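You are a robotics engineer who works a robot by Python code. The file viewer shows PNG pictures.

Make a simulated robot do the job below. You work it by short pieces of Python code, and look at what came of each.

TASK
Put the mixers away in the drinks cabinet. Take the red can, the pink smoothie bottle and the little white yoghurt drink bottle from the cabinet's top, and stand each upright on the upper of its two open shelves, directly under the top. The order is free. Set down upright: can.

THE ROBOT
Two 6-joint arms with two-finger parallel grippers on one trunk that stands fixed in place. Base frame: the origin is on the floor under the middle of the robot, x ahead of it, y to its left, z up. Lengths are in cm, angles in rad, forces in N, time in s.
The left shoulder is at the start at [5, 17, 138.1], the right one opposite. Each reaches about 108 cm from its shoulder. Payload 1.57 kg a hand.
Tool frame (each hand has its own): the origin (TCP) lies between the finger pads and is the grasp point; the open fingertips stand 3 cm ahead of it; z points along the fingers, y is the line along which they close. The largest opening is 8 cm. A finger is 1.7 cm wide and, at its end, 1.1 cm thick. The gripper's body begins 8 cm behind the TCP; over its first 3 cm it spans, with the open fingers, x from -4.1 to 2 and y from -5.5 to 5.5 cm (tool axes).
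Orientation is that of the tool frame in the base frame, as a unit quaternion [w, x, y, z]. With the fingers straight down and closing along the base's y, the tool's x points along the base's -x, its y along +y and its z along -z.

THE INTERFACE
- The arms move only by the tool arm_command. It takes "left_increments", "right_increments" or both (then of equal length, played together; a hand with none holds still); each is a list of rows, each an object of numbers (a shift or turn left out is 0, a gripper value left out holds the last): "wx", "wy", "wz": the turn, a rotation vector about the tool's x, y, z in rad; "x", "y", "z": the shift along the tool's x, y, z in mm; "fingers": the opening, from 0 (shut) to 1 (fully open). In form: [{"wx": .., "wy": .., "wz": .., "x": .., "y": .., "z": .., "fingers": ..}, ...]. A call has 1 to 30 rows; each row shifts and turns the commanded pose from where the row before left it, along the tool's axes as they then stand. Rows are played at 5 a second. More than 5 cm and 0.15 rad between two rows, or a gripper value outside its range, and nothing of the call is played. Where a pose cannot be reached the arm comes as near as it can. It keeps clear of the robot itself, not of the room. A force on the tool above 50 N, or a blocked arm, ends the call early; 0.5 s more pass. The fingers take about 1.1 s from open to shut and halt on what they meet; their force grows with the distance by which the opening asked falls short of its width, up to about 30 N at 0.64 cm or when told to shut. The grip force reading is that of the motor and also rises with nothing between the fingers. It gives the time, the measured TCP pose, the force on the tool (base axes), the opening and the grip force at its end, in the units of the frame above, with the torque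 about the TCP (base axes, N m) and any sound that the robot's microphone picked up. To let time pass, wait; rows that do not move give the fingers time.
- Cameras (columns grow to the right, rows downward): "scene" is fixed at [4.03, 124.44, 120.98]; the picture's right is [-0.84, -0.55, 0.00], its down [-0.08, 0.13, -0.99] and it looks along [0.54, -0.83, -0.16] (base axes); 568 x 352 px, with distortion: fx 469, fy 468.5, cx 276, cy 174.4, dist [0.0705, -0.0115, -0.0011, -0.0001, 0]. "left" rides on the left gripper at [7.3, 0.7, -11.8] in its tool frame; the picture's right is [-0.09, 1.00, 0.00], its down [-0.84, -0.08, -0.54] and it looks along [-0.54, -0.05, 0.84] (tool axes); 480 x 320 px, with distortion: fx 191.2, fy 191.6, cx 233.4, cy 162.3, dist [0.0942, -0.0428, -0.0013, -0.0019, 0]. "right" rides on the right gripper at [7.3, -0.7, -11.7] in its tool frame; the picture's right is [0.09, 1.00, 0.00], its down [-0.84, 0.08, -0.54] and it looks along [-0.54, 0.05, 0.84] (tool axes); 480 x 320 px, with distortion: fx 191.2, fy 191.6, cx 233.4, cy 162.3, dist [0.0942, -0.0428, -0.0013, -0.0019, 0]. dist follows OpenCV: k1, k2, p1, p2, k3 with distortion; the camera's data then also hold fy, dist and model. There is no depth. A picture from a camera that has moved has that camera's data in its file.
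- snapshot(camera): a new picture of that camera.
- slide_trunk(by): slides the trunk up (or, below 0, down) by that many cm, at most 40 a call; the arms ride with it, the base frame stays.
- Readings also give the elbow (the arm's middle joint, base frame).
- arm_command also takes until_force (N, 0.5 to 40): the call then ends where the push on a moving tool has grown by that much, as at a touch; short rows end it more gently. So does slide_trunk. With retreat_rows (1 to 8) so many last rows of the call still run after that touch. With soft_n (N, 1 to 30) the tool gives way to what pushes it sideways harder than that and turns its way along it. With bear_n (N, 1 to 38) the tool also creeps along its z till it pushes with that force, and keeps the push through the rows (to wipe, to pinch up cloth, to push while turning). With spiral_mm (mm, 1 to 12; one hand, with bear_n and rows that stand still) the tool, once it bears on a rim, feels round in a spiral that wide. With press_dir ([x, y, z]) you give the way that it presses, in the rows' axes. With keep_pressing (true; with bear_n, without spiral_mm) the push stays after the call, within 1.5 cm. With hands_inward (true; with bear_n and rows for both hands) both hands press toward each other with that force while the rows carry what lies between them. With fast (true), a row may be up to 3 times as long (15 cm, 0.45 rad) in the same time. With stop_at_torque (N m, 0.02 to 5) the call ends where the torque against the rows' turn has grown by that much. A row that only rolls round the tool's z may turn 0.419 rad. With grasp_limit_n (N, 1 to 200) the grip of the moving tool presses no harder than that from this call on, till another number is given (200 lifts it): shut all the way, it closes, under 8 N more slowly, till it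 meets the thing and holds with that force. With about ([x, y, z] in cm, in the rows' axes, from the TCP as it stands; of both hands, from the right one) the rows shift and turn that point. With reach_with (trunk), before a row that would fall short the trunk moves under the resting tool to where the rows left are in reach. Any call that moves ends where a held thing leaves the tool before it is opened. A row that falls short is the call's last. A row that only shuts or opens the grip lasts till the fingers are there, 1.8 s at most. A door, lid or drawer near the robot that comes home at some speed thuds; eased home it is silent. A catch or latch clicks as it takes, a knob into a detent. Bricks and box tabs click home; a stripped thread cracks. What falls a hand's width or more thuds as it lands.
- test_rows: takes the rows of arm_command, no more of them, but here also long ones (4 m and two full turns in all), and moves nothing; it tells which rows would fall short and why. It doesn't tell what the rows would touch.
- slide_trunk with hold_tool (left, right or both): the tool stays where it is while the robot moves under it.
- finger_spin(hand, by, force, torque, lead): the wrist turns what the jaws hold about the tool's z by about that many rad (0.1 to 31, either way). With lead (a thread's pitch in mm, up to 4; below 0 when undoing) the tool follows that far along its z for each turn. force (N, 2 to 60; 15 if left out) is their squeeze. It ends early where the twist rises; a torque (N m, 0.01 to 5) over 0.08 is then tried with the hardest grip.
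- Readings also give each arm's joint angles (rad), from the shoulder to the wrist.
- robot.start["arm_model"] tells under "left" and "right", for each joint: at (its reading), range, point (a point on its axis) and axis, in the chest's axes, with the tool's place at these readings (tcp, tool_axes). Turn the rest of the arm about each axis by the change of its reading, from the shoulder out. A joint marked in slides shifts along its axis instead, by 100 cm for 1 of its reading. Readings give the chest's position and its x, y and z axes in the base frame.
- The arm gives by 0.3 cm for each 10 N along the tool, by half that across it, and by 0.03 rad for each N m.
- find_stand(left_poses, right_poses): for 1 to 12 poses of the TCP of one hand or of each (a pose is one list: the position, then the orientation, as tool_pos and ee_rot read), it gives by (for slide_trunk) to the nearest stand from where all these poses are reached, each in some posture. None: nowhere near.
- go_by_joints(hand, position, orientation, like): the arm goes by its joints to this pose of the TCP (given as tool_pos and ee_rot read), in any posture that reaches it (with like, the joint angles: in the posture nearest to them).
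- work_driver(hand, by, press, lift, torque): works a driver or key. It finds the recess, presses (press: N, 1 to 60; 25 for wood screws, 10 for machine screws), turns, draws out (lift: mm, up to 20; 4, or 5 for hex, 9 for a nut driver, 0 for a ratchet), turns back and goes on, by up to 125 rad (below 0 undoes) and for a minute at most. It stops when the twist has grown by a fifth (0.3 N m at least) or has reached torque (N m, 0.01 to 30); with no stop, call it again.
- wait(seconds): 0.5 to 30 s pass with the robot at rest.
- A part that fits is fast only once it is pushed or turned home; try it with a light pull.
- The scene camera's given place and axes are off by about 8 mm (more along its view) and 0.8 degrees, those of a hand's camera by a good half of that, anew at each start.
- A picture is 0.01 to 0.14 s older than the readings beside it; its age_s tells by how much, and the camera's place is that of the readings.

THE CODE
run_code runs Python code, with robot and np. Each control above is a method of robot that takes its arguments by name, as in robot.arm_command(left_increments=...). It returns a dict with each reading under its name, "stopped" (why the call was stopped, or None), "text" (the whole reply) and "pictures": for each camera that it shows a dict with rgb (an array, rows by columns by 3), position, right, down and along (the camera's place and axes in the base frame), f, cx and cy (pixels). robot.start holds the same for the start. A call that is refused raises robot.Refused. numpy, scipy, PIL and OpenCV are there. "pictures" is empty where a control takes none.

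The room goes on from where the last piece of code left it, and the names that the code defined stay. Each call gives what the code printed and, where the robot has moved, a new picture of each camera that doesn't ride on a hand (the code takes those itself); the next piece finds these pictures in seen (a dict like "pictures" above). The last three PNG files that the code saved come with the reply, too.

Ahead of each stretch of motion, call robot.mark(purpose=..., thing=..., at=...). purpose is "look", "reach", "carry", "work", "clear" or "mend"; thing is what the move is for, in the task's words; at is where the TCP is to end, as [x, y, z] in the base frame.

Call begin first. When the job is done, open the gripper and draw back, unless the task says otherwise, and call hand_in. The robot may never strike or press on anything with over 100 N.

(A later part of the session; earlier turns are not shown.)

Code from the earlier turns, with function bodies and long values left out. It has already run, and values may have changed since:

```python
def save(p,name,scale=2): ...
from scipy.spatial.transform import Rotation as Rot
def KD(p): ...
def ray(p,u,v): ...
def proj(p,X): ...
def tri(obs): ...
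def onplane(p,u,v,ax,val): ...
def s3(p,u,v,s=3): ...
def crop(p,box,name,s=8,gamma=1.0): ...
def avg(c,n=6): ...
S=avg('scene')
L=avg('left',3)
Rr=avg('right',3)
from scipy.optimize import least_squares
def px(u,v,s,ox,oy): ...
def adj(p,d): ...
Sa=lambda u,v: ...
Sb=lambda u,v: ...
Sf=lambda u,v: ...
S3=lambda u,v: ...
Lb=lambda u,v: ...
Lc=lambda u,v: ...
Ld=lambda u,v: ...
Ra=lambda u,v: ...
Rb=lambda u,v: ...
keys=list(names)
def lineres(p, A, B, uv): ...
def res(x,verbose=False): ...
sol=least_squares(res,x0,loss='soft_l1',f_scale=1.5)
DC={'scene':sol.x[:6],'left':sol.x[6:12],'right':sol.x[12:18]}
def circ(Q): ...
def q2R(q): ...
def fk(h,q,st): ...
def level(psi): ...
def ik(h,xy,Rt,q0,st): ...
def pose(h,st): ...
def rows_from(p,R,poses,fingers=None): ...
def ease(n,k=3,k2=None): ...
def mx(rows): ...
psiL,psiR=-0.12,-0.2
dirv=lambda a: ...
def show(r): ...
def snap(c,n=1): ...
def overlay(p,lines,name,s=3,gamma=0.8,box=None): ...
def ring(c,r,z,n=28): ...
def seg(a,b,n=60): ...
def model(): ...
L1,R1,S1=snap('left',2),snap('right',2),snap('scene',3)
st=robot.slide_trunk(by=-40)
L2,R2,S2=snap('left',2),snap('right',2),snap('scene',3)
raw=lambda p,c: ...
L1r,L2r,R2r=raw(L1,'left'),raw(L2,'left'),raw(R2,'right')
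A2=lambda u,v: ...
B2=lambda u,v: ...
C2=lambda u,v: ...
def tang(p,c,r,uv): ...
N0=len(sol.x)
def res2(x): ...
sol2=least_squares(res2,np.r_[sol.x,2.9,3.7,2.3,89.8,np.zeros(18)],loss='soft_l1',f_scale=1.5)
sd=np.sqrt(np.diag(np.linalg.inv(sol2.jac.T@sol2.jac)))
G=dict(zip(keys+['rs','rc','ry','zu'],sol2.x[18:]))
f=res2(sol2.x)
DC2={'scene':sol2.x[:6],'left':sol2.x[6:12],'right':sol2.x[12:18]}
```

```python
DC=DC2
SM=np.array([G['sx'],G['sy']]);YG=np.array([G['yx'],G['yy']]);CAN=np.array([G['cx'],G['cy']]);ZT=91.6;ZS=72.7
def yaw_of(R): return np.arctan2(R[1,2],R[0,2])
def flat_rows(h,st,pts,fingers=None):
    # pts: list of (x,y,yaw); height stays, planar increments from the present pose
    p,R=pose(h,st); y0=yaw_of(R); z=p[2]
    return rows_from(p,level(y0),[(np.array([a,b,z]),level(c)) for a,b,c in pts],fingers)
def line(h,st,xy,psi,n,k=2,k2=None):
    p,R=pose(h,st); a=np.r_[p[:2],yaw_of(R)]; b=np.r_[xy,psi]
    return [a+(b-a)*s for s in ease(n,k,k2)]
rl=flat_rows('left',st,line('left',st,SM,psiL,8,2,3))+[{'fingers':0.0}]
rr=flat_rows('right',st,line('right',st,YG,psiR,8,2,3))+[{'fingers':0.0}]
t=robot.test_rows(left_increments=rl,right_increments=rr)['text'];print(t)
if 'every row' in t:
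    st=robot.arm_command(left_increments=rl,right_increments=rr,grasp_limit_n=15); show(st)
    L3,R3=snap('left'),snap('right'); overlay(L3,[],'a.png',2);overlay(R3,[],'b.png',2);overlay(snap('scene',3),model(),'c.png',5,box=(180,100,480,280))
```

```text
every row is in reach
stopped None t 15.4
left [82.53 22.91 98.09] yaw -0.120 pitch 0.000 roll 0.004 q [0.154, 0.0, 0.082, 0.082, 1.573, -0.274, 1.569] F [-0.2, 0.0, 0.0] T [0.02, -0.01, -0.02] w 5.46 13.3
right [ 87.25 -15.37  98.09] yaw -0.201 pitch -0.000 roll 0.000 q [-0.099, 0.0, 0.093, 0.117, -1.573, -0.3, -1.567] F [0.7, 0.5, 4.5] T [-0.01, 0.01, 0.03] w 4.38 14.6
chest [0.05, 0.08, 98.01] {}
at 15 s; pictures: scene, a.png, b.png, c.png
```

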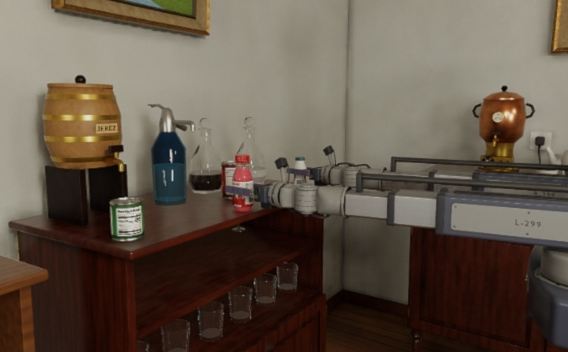

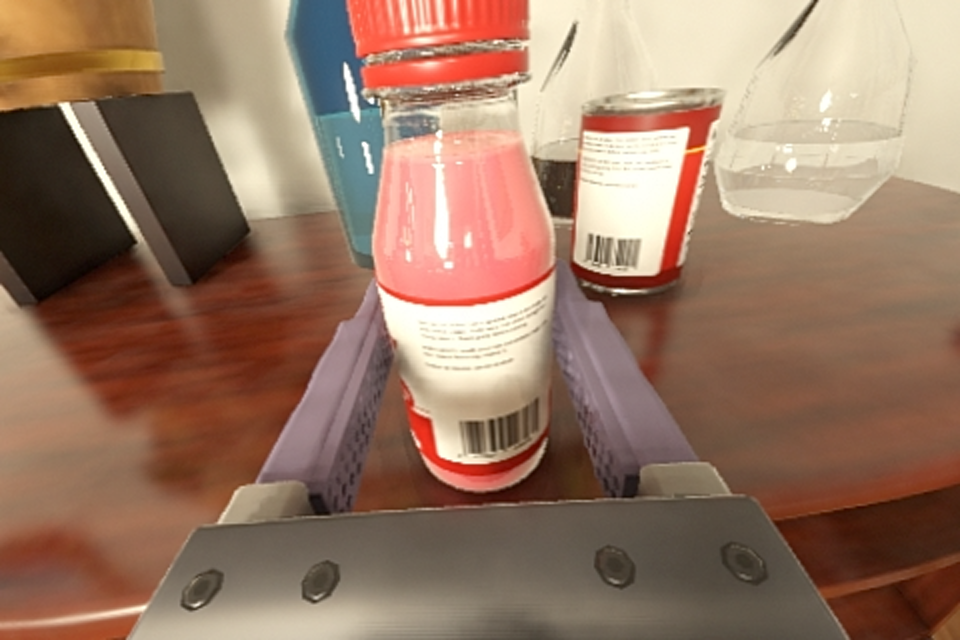

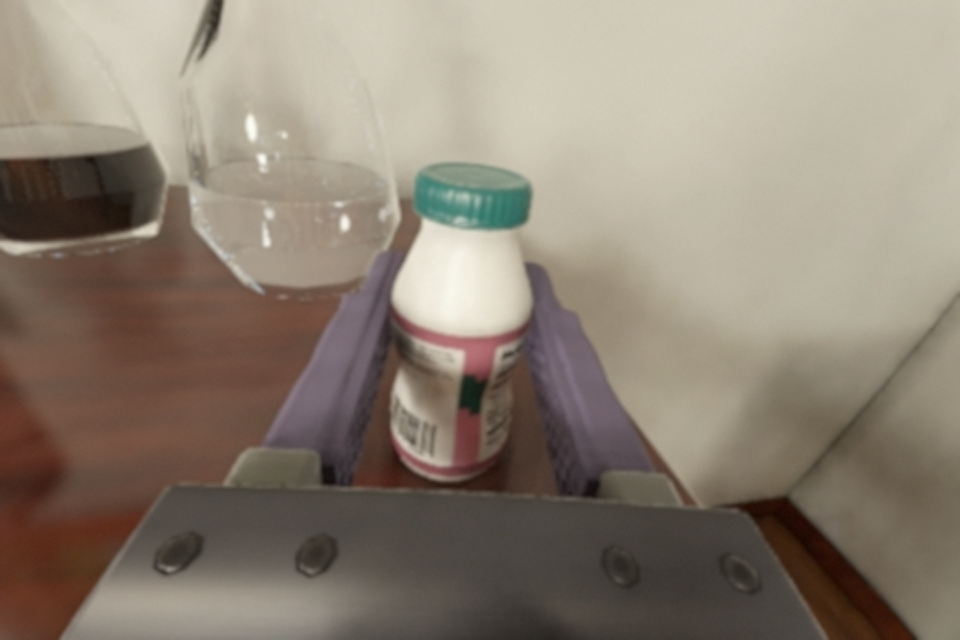

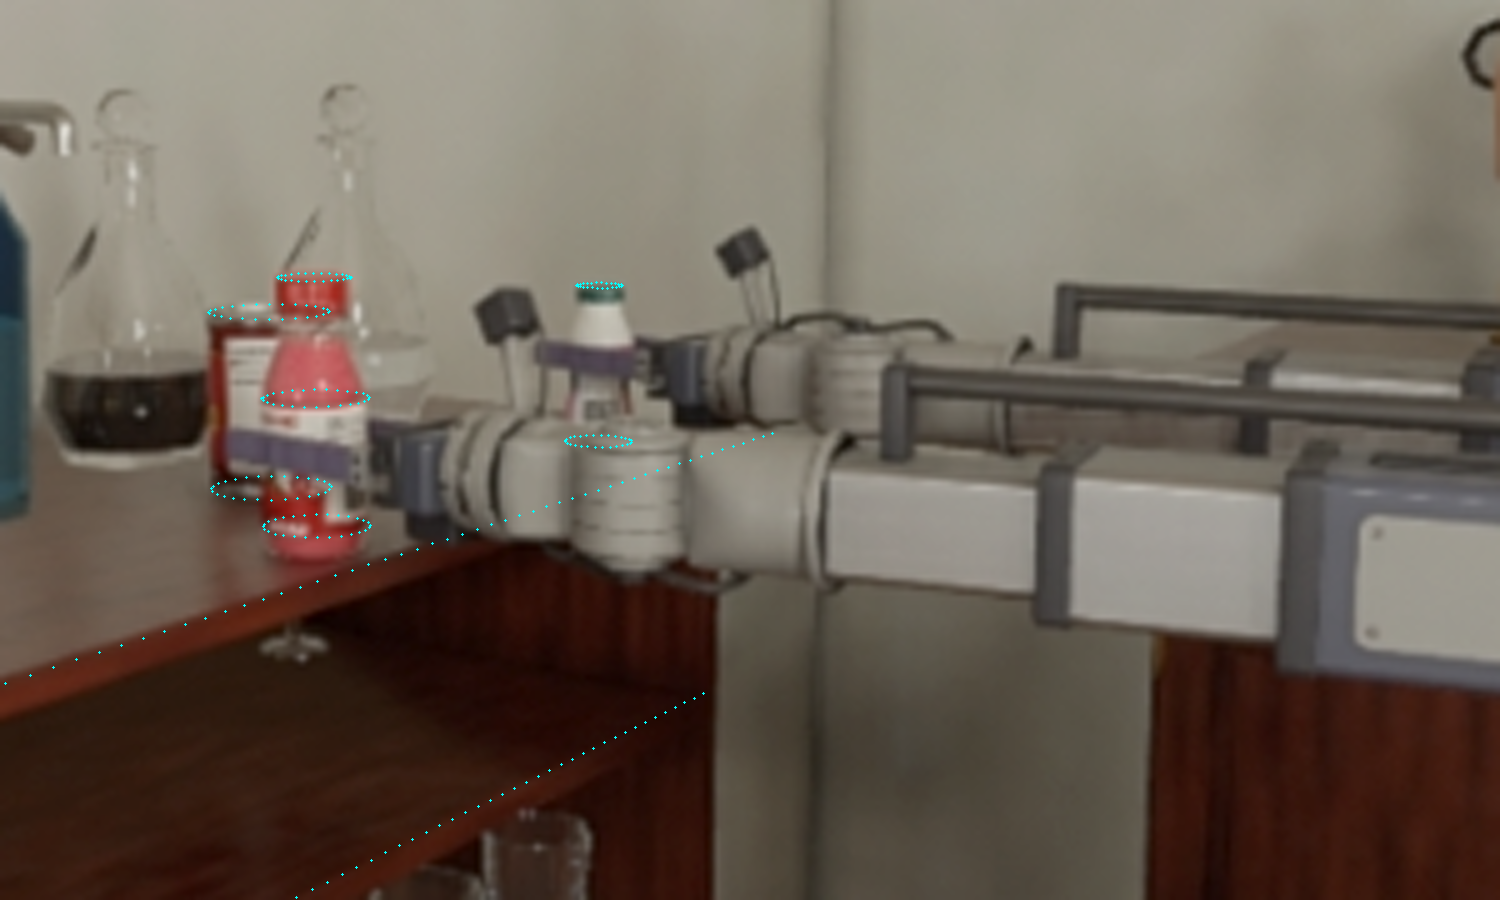

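```python
PS=np.array([89,26.]);PY=np.array([88.8,-9.]);psiR=-0.15
robot.mark(purpose='carry',thing='pink smoothie bottle (left hand) and little white yoghurt drink bottle (right hand)',at=[89,26,79.2])
st=robot.slide_trunk(by=2); show(st)
if st['stopped'] is None and st['left_gripper_width']>5.2 and st['right_gripper_width']>4.1:
    rl=flat_rows('left',st,line('left',st,PS-17*dirv(psiL),psiL,10,3))
    rr=flat_rows('right',st,line('right',st,PY-17*dirv(psiR),psiR,10,3))
    t=robot.test_rows(left_increments=rl,right_increments=rr)['text'];print(t,mx(rl),mx(rr))
    if 'every row' in t:
        st=robot.arm_command(left_increments=rl,right_increments=rr); show(st)
L4,R4=snap('left'),snap('right'); overlay(L4,[],'a.png',2);overlay(R4,[],'b.png',2);overlay(snap('scene',3),[],'c.png',5,box=(180,100,480,280))
```

```text
stopped None t 16.4
left [82.63 22.89 99.93] yaw -0.120 pitch 0.006 roll 0.001 q [0.154, 0.0, 0.082, 0.082, 1.59, -0.274, 1.553] F [-0.3, 0.2, 0.7] T [-0.03, -0.03, -0.02] w 5.48 0.2
right [ 87.29 -15.16  99.92] yaw -0.200 pitch 0.001 roll -0.002 q [-0.101, 0.0, 0.093, 0.117, -1.585, -0.3, -1.555] F [-0.4, 1.0, -0.2] T [0.0, 0.01, 0.01] w 4.44 0.2
chest [0.03, 0.01, 99.98] {}
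every row is in reach (np.float64(16.713972795941494), np.float64(3.548764879226414e-05)) (np.float64(25.142878056973313), np.float64(0.007108641924168983))
stopped None t 19.4
left [ 71.83  28.06 100.  ] yaw -0.120 pitch -0.001 roll 0.001 q [0.295, 0.0, 0.035, 0.035, 1.567, -0.417, 1.574] F [0.1, 0.5, 0.4] T [-0.03, 0.0, 0.01] w 5.43 12.1
right [ 71.87  -6.68 100.06] yaw -0.153 pitch 0.000 roll 0.003 q [-0.295, 0.0, 0.024, 0.047, -1.569, -0.449, -1.574] F [0.1, -0.7, 0.5] T [0.0, 0.0, 0.01] w 4.14 14.3
chest [0.06, 0.06, 100.07] {}
at 19 s; pictures: scene, a.png, b.png, c.png
```

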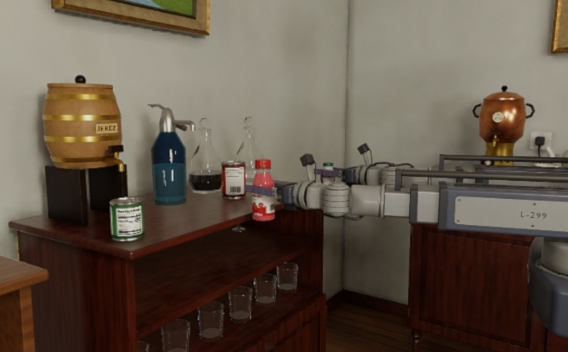

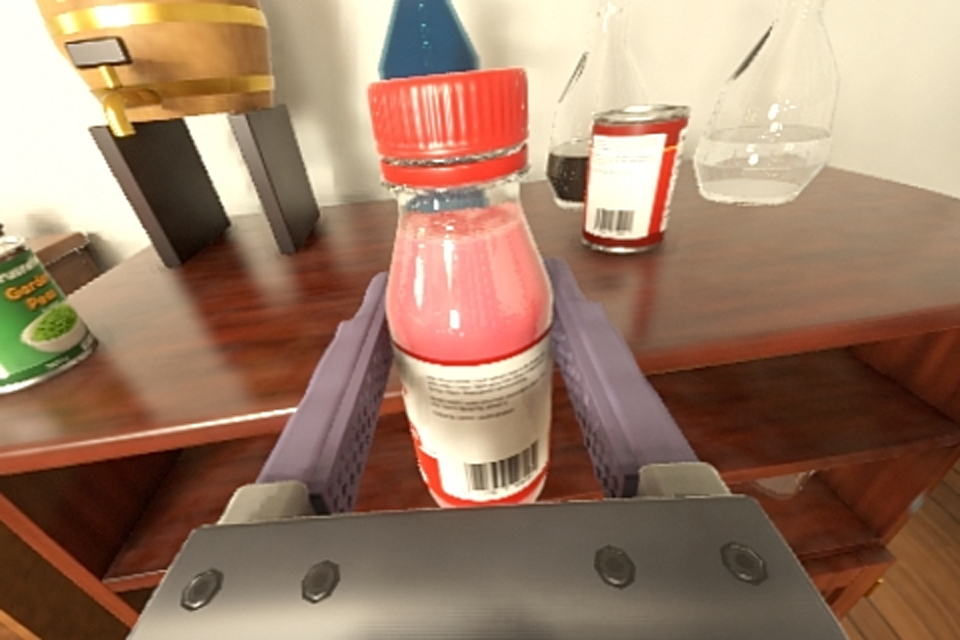

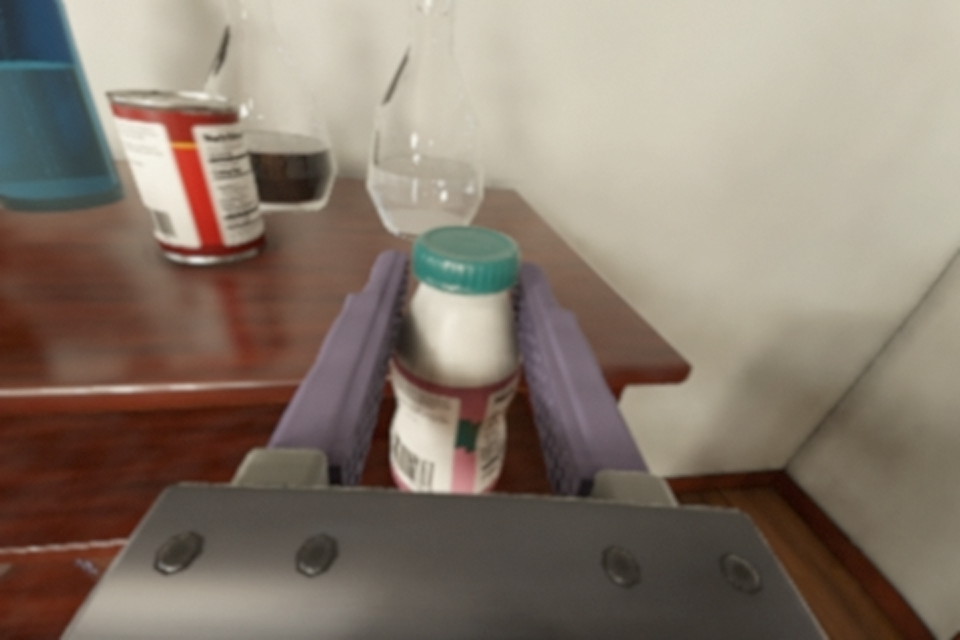

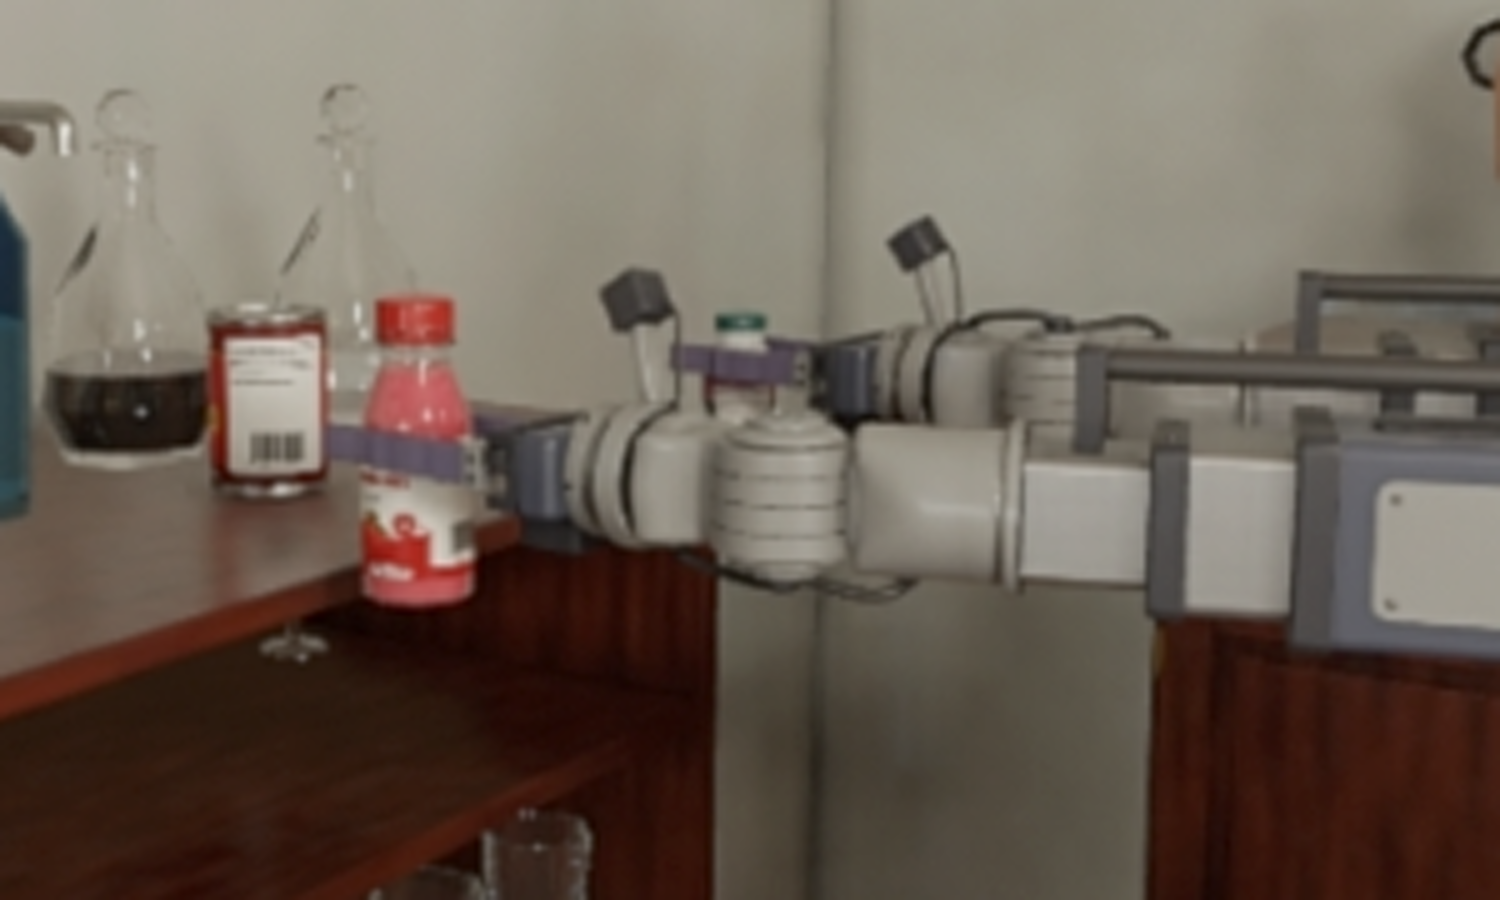

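```python
r=robot.snapshot(camera='scene'); print(r['text'])
S4=snap('scene',4)
Sg=lambda u,v:px(u,v,5,180,100)
print('smoothie cap',tri([(S4,*Sg(415,299)),(L4,*px(447,82,2,0,0))]))
print('yog cap',tri([(S4,*Sg(741,317)),(R4,*px(467,243,2,0,0))]))
print('smoothie base',onplane(S4,*Sg(418,594),1,28.06))
overlay(S4,[ring([71.83,28.06],2.87,91.6),ring([71.83,28.06],2,107.05),ring([71.87,-6.68],1.6,102.64),ring([71.87,-6.68],2.4,91.6)],'a.png',10,box=(235,150,345,235))
overlay(L4,[ring([71.83,28.06],2.87,91.6+8.7),ring([71.83,28.06],2,107.05)],'b.png',4,box=(140,0,340,280))
overlay(R4,[ring([71.87,-6.68],1.6,102.64),ring([71.87,-6.68],2.4,91.6+6.9)],'c.png',4,box=(140,60,340,280))
```

```text
taken
smoothie cap (array([ 72.15,  28.1 , 106.98]), [0.04, 0.04])
yog cap (array([ 71.74,  -6.67, 102.51]), [0.12, 0.12])
smoothie base [72.05 28.06 91.74]
at 19 s; pictures: a.png, b.png, c.png
```

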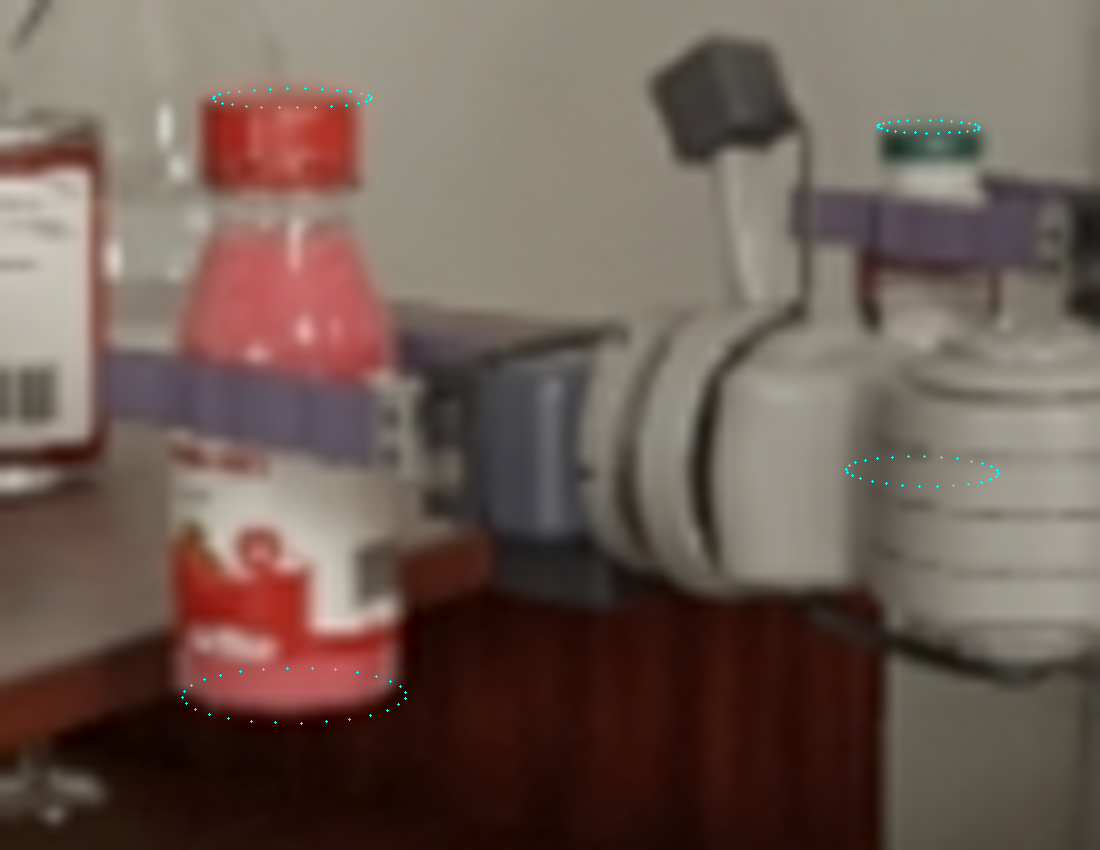

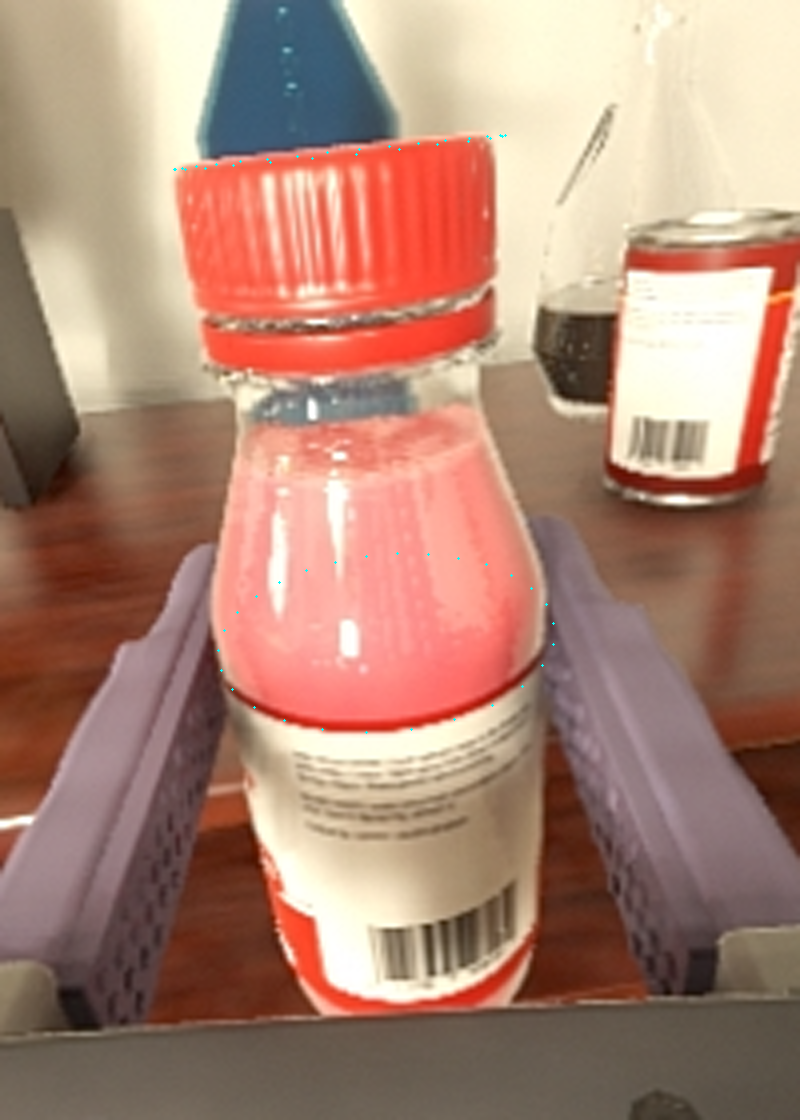

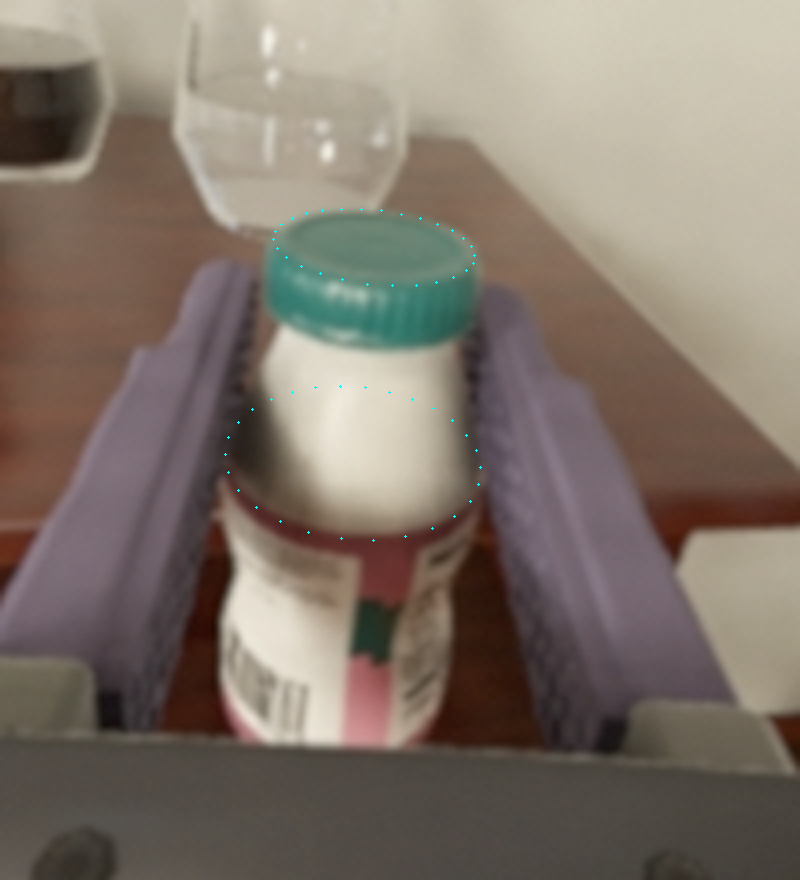

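```python
def pitched_rows(h,st,pts,fingers=None):
    p,R=pose(h,st); y0=yaw_of(R); z=p[2]
    return rows_from(p,level(y0),[(np.array([a,b,z+22*np.sin(t)]),level(c)@Rot.from_rotvec([0,t,0]).as_matrix()) for a,b,c,t in pts],fingers)
ths=[.015,.033,.045,.045,.045,.045,.045,.045,.04,.028,.014,.004,0]
ss=np.r_[0,ease(10,2,3),1,1]
rows={}
for h,PP,psi in (('left',PS,psiL),('right',PY,psiR)):
    p,R=pose(h,st); tg_=p[:2]+(83.6-p[0])/np.cos(psi)*dirv(psi)
    pts=[(*(p[:2]+(tg_-p[:2])*s),psi,t) for s,t in zip(ss,ths)]
    rows[h]=pitched_rows(h,st,pts); print(np.round(pts,3)[:,[0,3]].T)
t=robot.test_rows(left_increments=rows['left'],right_increments=rows['right'])['text'];print(t)
if 'every row' in t:
    robot.mark(purpose='mend',thing='pink smoothie bottle and little white yoghurt drink bottle, slipped in the fingers',at=[83.6,26.6,100.0])
    st=robot.arm_command(left_increments=rows['left'],right_increments=rows['right']); show(st)
    L5,R5=snap('left'),snap('right'); overlay(L5,[],'a.png',2);overlay(R5,[],'b.png',2);overlay(snap('scene',3),[],'c.png',5,box=(180,100,480,280))
```

```text
[[7.1830e+01 7.2353e+01 7.3399e+01 7.4969e+01 7.6538e+01 7.8107e+01
  7.9677e+01 8.1246e+01 8.2423e+01 8.3208e+01 8.3600e+01 8.3600e+01
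  8.3600e+01]
 [1.5000e-02 3.3000e-02 4.5000e-02 4.5000e-02 4.5000e-02 4.5000e-02
  4.5000e-02 4.5000e-02 4.0000e-02 2.8000e-02 1.4000e-02 4.0000e-03
  0.0000e+00]]
[[7.1870e+01 7.2391e+01 7.3434e+01 7.4998e+01 7.6562e+01 7.8126e+01
  7.9690e+01 8.1254e+01 8.2427e+01 8.3209e+01 8.3600e+01 8.3600e+01
  8.3600e+01]
 [1.5000e-02 3.3000e-02 4.5000e-02 4.5000e-02 4.5000e-02 4.5000e-02
  4.5000e-02 4.5000e-02 4.0000e-02 2.8000e-02 1.4000e-02 4.0000e-03
  0.0000e+00]]
every row is in reach
stopped None t 22.3
left [ 83.75  26.73 100.07] yaw -0.122 pitch 0.003 roll -0.003 q [0.213, 0.0, 0.091, 0.091, 1.58, -0.335, 1.56] F [0.3, -0.7, -2.6] T [-0.04, 0.0, 0.01] w 5.43 12.9
right [ 83.72  -8.42 100.12] yaw -0.149 pitch 0.000 roll 0.001 q [-0.206, 0.0, 0.08, 0.101, -1.573, -0.353, -1.567] F [0.3, -0.1, 0.7] T [-0.02, 0.01, -0.01] w 4.14 14.2
chest [0.1, 0.06, 100.07] {}
at 22 s; pictures: scene, a.png, b.png, c.png
```

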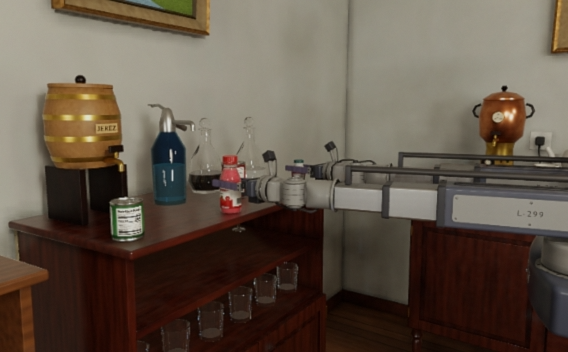

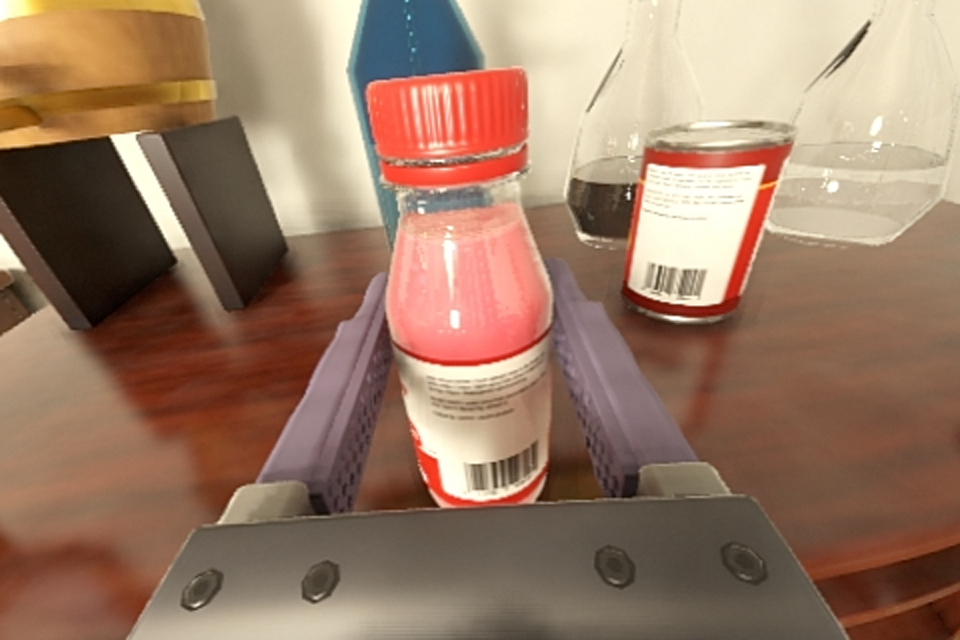

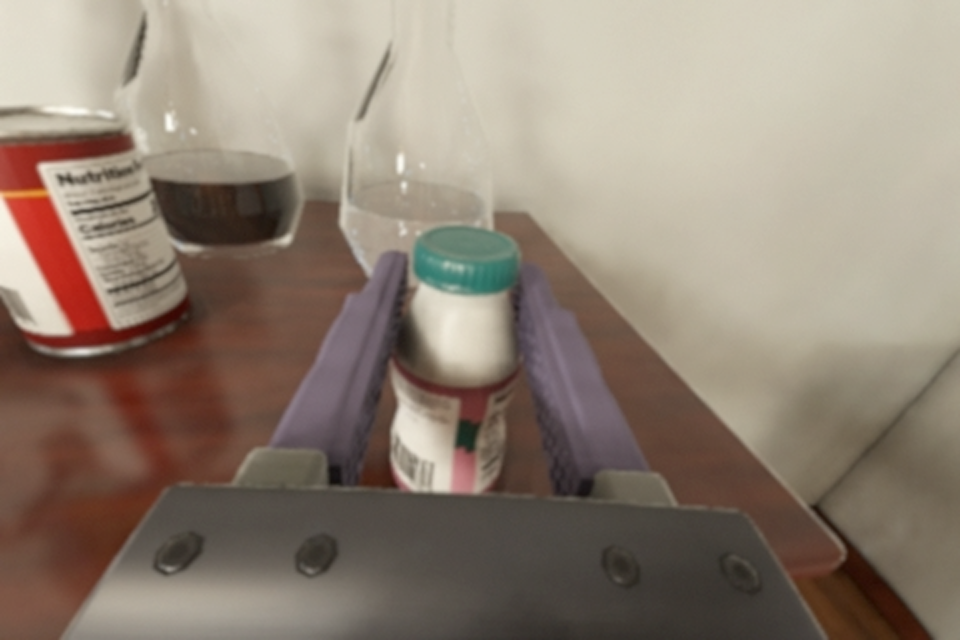

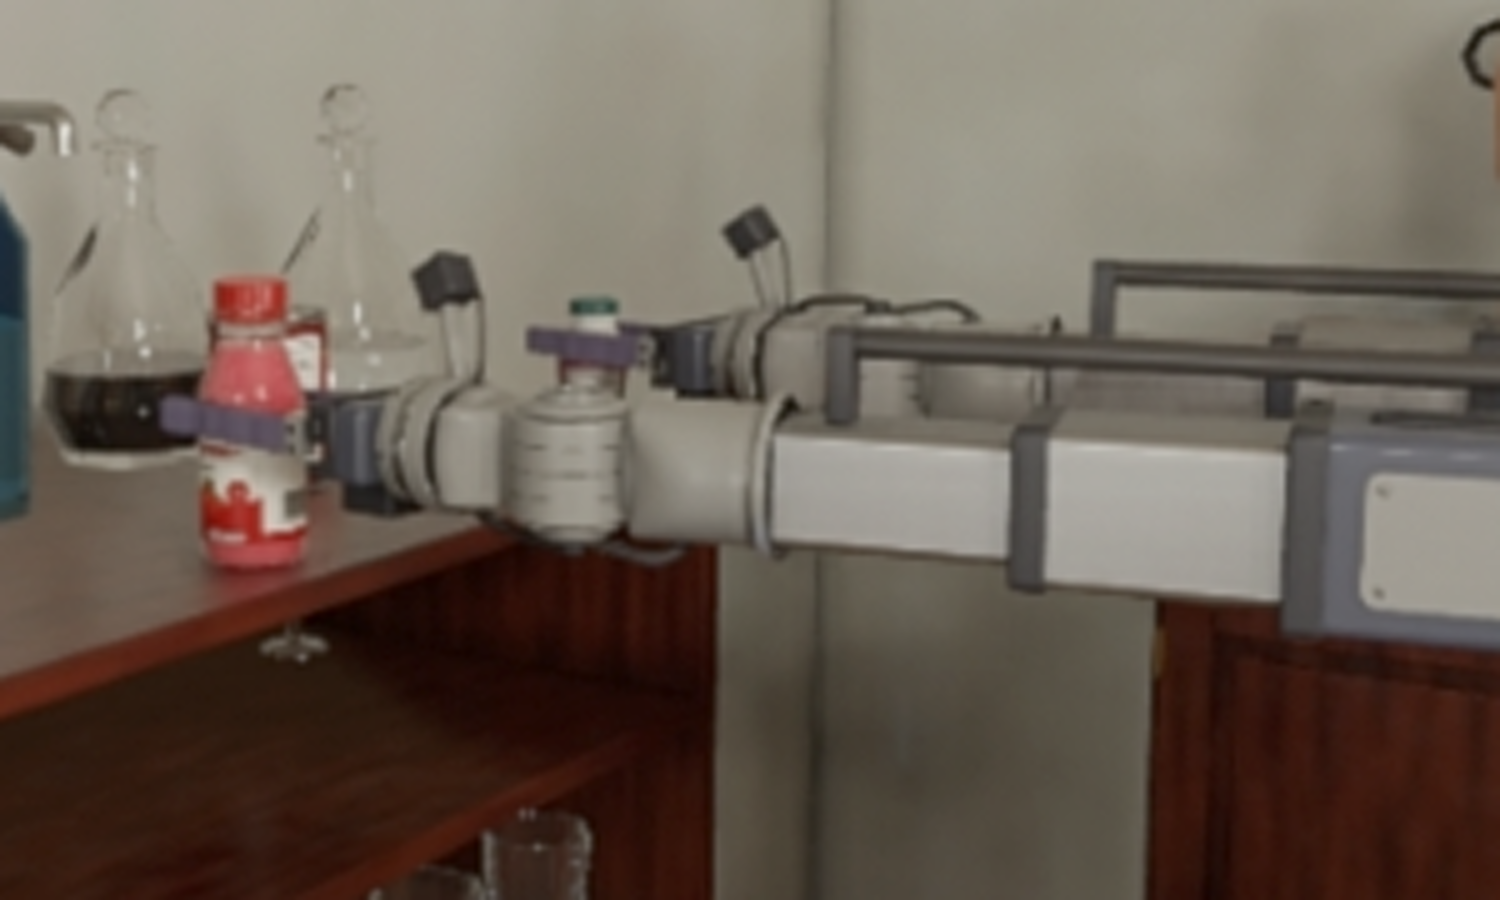

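```python
st=robot.arm_command(left_increments=[{'fingers':0.85}],right_increments=[{'fingers':0.75}],grasp_limit_n=200); show(st)
if st['left_gripper_width']>6.3 and st['right_gripper_width']>5.5:
    st=robot.slide_trunk(by=-2.4); show(st)
    st=robot.arm_command(left_increments=[{'fingers':0.0}],right_increments=[{'fingers':0.0}]); show(st)
L6,R6=snap('left'),snap('right'); overlay(L6,[],'a.png',2);overlay(R6,[],'b.png',2)
stG=st
```

```text
stopped None t 23.3
left [ 83.73  26.7  100.05] yaw -0.120 pitch -0.000 roll -0.001 q [0.213, 0.0, 0.091, 0.091, 1.574, -0.335, 1.566] F [-0.5, 0.3, 0.0] T [0.01, 0.04, -0.02] w 6.84 0.1
right [ 83.77  -8.39 100.11] yaw -0.144 pitch -0.001 roll 0.000 q [-0.206, 0.0, 0.08, 0.101, -1.569, -0.353, -1.573] F [-0.3, -1.0, 0.1] T [-0.01, -0.01, 0.01] w 5.97 0.0
chest [0.07, 0.05, 100.07] {}
stopped None t 24.3
left [83.8  26.6  97.52] yaw -0.120 pitch 0.004 roll -0.002 q [0.213, 0.0, 0.091, 0.091, 1.58, -0.335, 1.56] F [-0.3, -0.7, -0.1] T [-0.01, 0.02, 0.0] w 6.84 0.1
right [83.6  -8.28 97.6 ] yaw -0.151 pitch 0.001 roll -0.002 q [-0.206, 0.0, 0.08, 0.101, -1.573, -0.353, -1.567] F [-0.8, 0.6, 0.9] T [-0.02, 0.01, 0.04] w 5.97 0.1
chest [0.08, 0.04, 97.61] {}
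stopped None t 25.6
left [83.8  26.59 97.49] yaw -0.122 pitch 0.001 roll -0.000 q [0.213, 0.0, 0.091, 0.091, 1.576, -0.335, 1.566] F [0.5, 0.0, 0.2] T [0.0, 0.0, -0.03] w 5.45 29.9
right [83.65 -8.26 97.65] yaw -0.146 pitch 0.003 roll 0.001 q [-0.206, 0.0, 0.08, 0.101, -1.578, -0.353, -1.564] F [1.2, -0.1, 0.7] T [-0.02, -0.03, 0.01] w 4.26 30.1
chest [0.08, 0.05, 97.62] {}
at 26 s; pictures: scene, a.png, b.png
```

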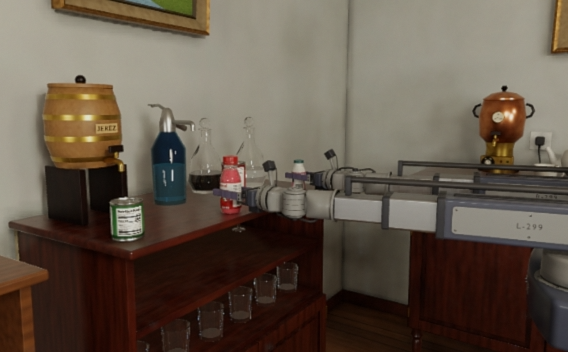

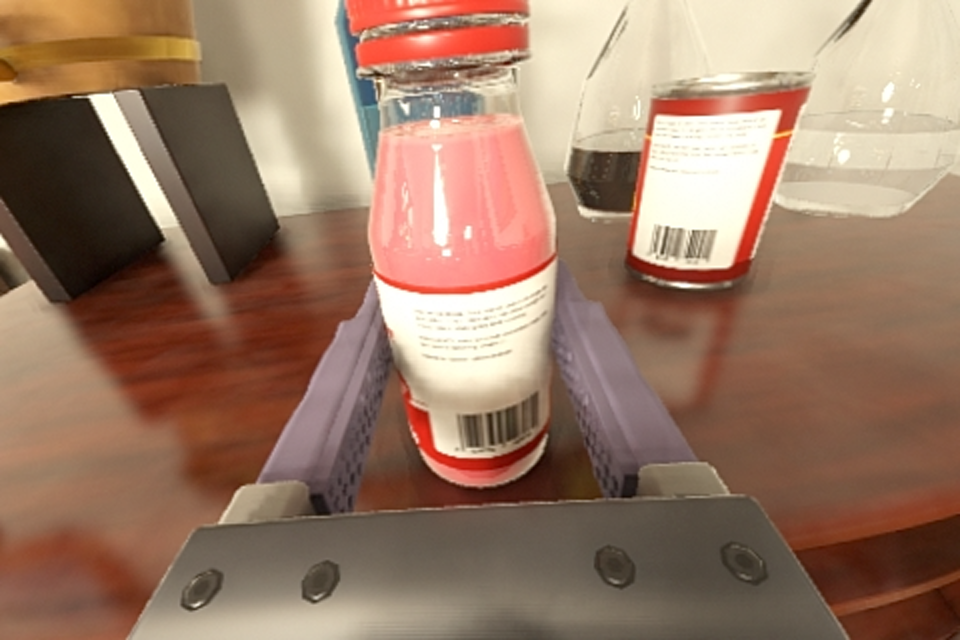

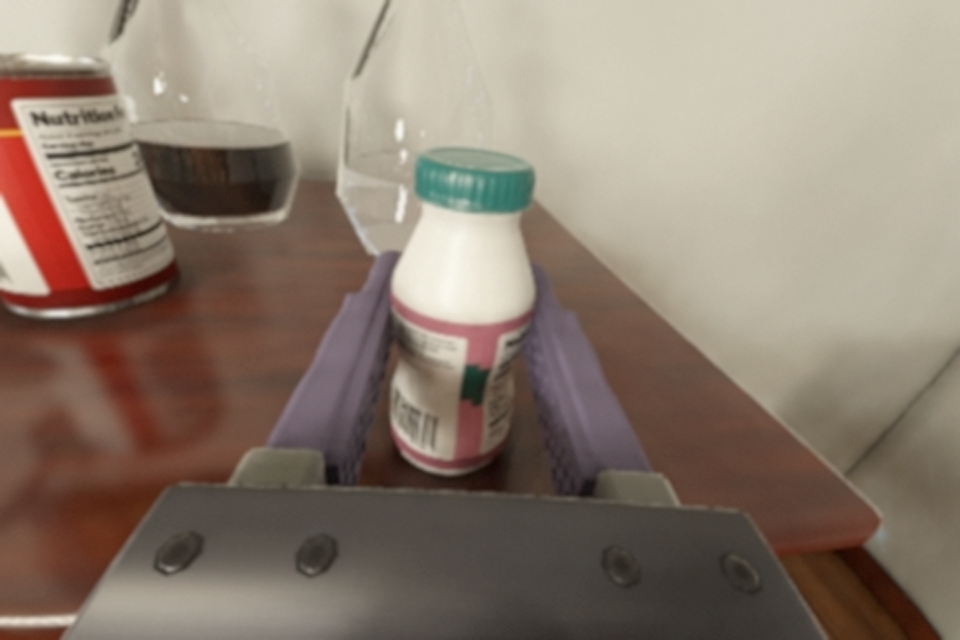

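```python
robot.mark(purpose='carry',thing='pink smoothie bottle (left hand) and little white yoghurt drink bottle (right hand)',at=[89,26,78.7])
st=robot.slide_trunk(by=2); show(st)
L7,R7=snap('left'),snap('right'); overlay(L7,[],'a.png',2);overlay(R7,[],'b.png',2);overlay(snap('scene',3),[],'c.png',5,box=(180,100,480,280))
```

```text
stopped None t 26.6
left [83.67 26.69 99.66] yaw -0.122 pitch 0.001 roll -0.000 q [0.213, 0.0, 0.091, 0.091, 1.578, -0.335, 1.564] F [-0.8, -0.1, -2.8] T [0.01, -0.03, -0.01] w 5.45 29.9
right [83.71 -8.26 99.56] yaw -0.147 pitch -0.000 roll 0.000 q [-0.206, 0.0, 0.08, 0.101, -1.569, -0.354, -1.573] F [-0.2, 0.8, -1.3] T [0.0, 0.02, 0.0] w 4.26 29.9
chest [0.12, 0.04, 99.72] {}
at 27 s; pictures: scene, a.png, b.png, c.png
```

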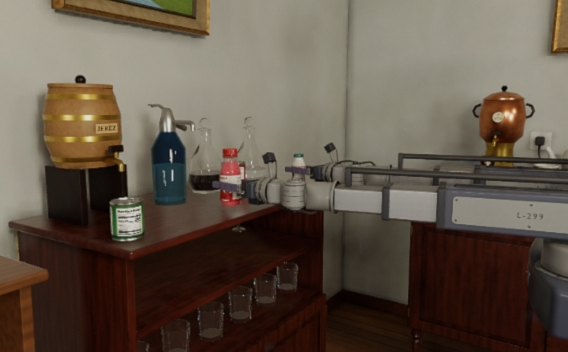

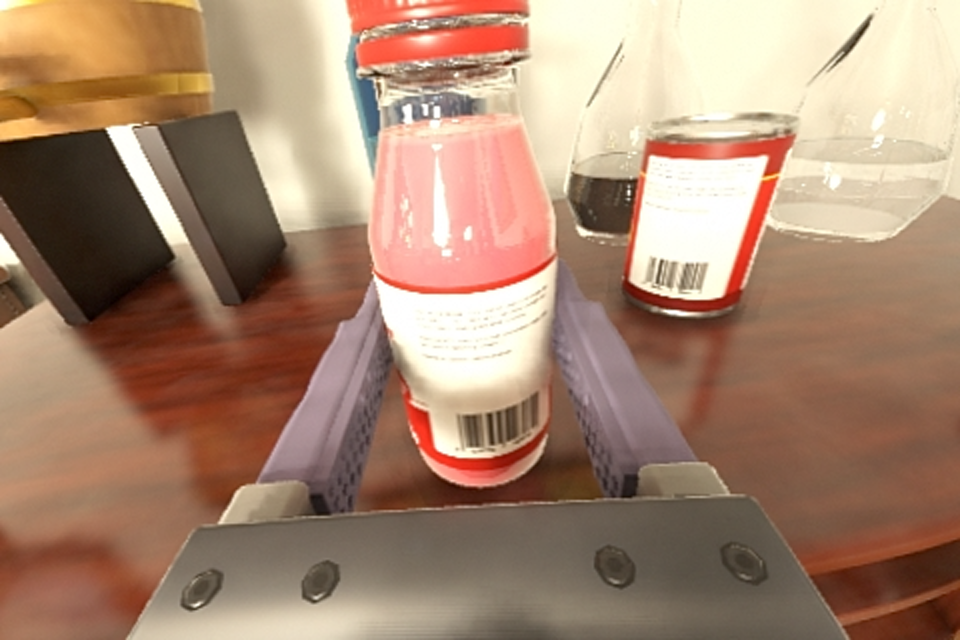

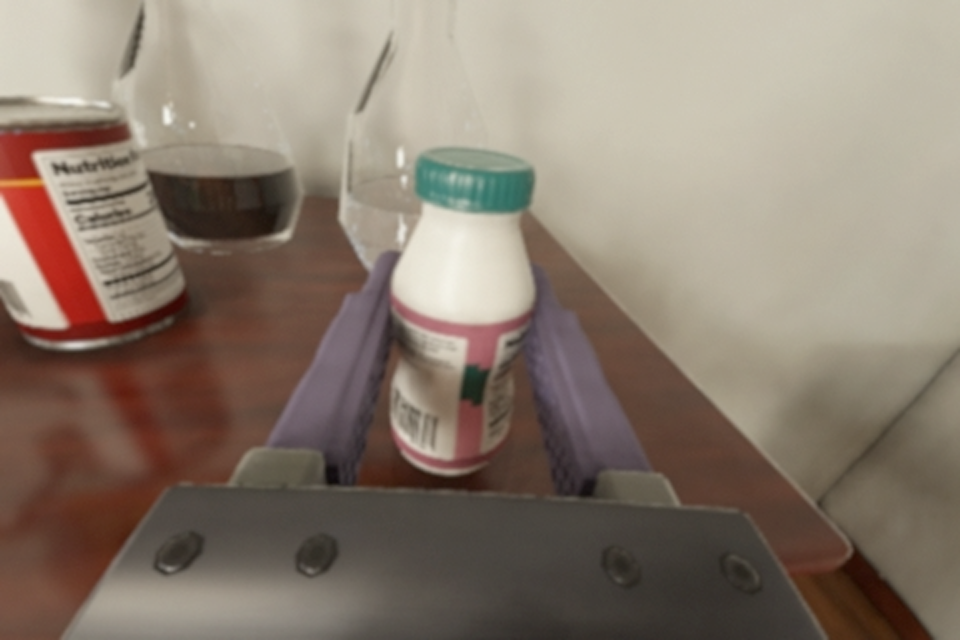

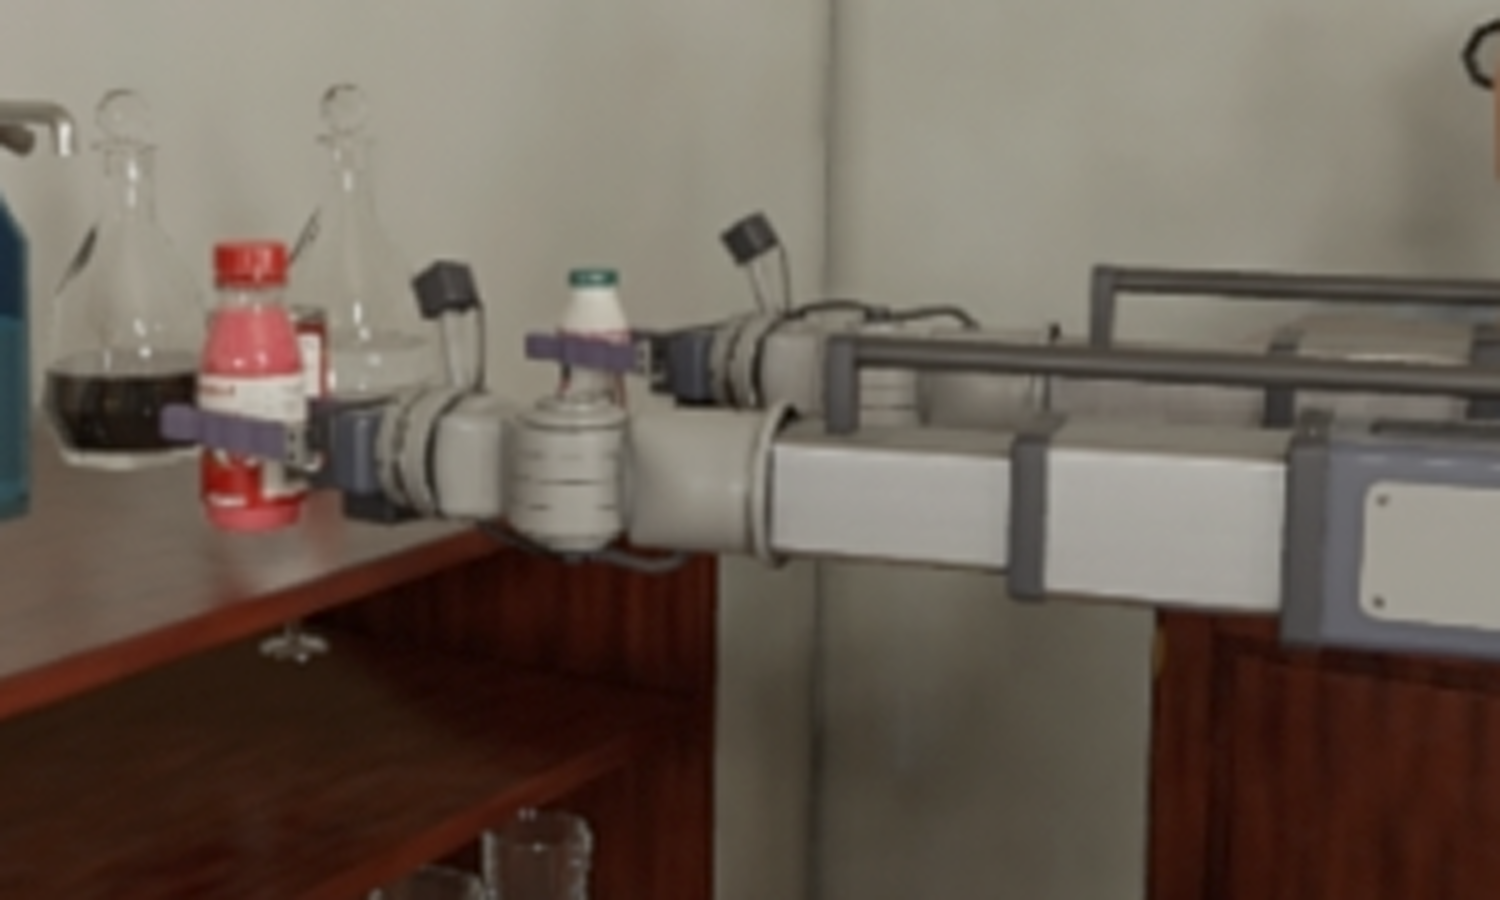

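```python
rl=flat_rows('left',st,line('left',st,PS-17*dirv(psiL),psiL,8,2))
rr=flat_rows('right',st,line('right',st,PY-17*dirv(psiR),psiR,8,2))
t=robot.test_rows(left_increments=rl,right_increments=rr)['text'];print(t,mx(rl),mx(rr))
if 'every row' in t:
    st=robot.arm_command(left_increments=rl,right_increments=rr); show(st)
    if st['stopped'] is None and max(st['left_tool_pos'][0],st['right_tool_pos'][0])<72.8 and min(st['left_gripper_force'],st['right_gripper_force'])>25:
        st=robot.slide_trunk(by=-20.15); show(st)
def cab(): return [seg([78.4,-24.7,ZT],[78.4,64.7,ZT]),seg([78.4,-24.7,89.9],[78.4,64.7,89.9]),seg([81.8,-21.3,ZS],[81.8,61,ZS]),seg([81.8,-21.3,ZS],[122,-21.3,ZS],25),seg([81.8,61,ZS],[122,61,ZS],25)]
L8,R8,S8=snap('left',2),snap('right',2),snap('scene',3); overlay(L8,cab(),'a.png',3,.7);overlay(R8,cab(),'b.png',3,.7);overlay(S8,cab(),'c.png',6,box=(180,170,430,320))
```

```text
every row is in reach (np.float64(19.376372397814656), np.float64(0.00029146866415489424)) (np.float64(19.761010562282756), np.float64(0.0004581527782385418))
stopped None t 28.7
left [72.21 28.03 99.82] yaw -0.122 pitch 0.000 roll 0.000 q [0.293, 0.0, 0.037, 0.037, 1.573, -0.415, 1.569] F [-0.2, 0.9, -2.9] T [0.0, -0.01, 0.02] w 5.45 29.8
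right [72.01 -6.54 99.72] yaw -0.150 pitch 0.002 roll 0.003 q [-0.295, 0.0, 0.026, 0.045, -1.573, -0.442, -1.569] F [0.6, 0.3, -0.2] T [0.02, -0.04, 0.02] w 4.26 29.0
chest [0.09, 0.04, 99.72] {}
stopped None t 31.5
left [72.17 28.06 79.57] yaw -0.125 pitch 0.001 roll -0.000 q [0.293, 0.0, 0.037, 0.037, 1.574, -0.415, 1.567] F [-0.7, 0.0, -2.6] T [-0.01, -0.02, -0.04] w 5.45 30.1
right [71.86 -6.49 79.54] yaw -0.146 pitch 0.000 roll 0.001 q [-0.295, 0.0, 0.024, 0.045, -1.573, -0.442, -1.571] F [-0.5, -0.7, -0.2] T [0.02, 0.0, -0.02] w 4.26 29.6
chest [0.03, 0.05, 79.55] {}
at 31 s; pictures: scene, a.png, b.png, c.png
```

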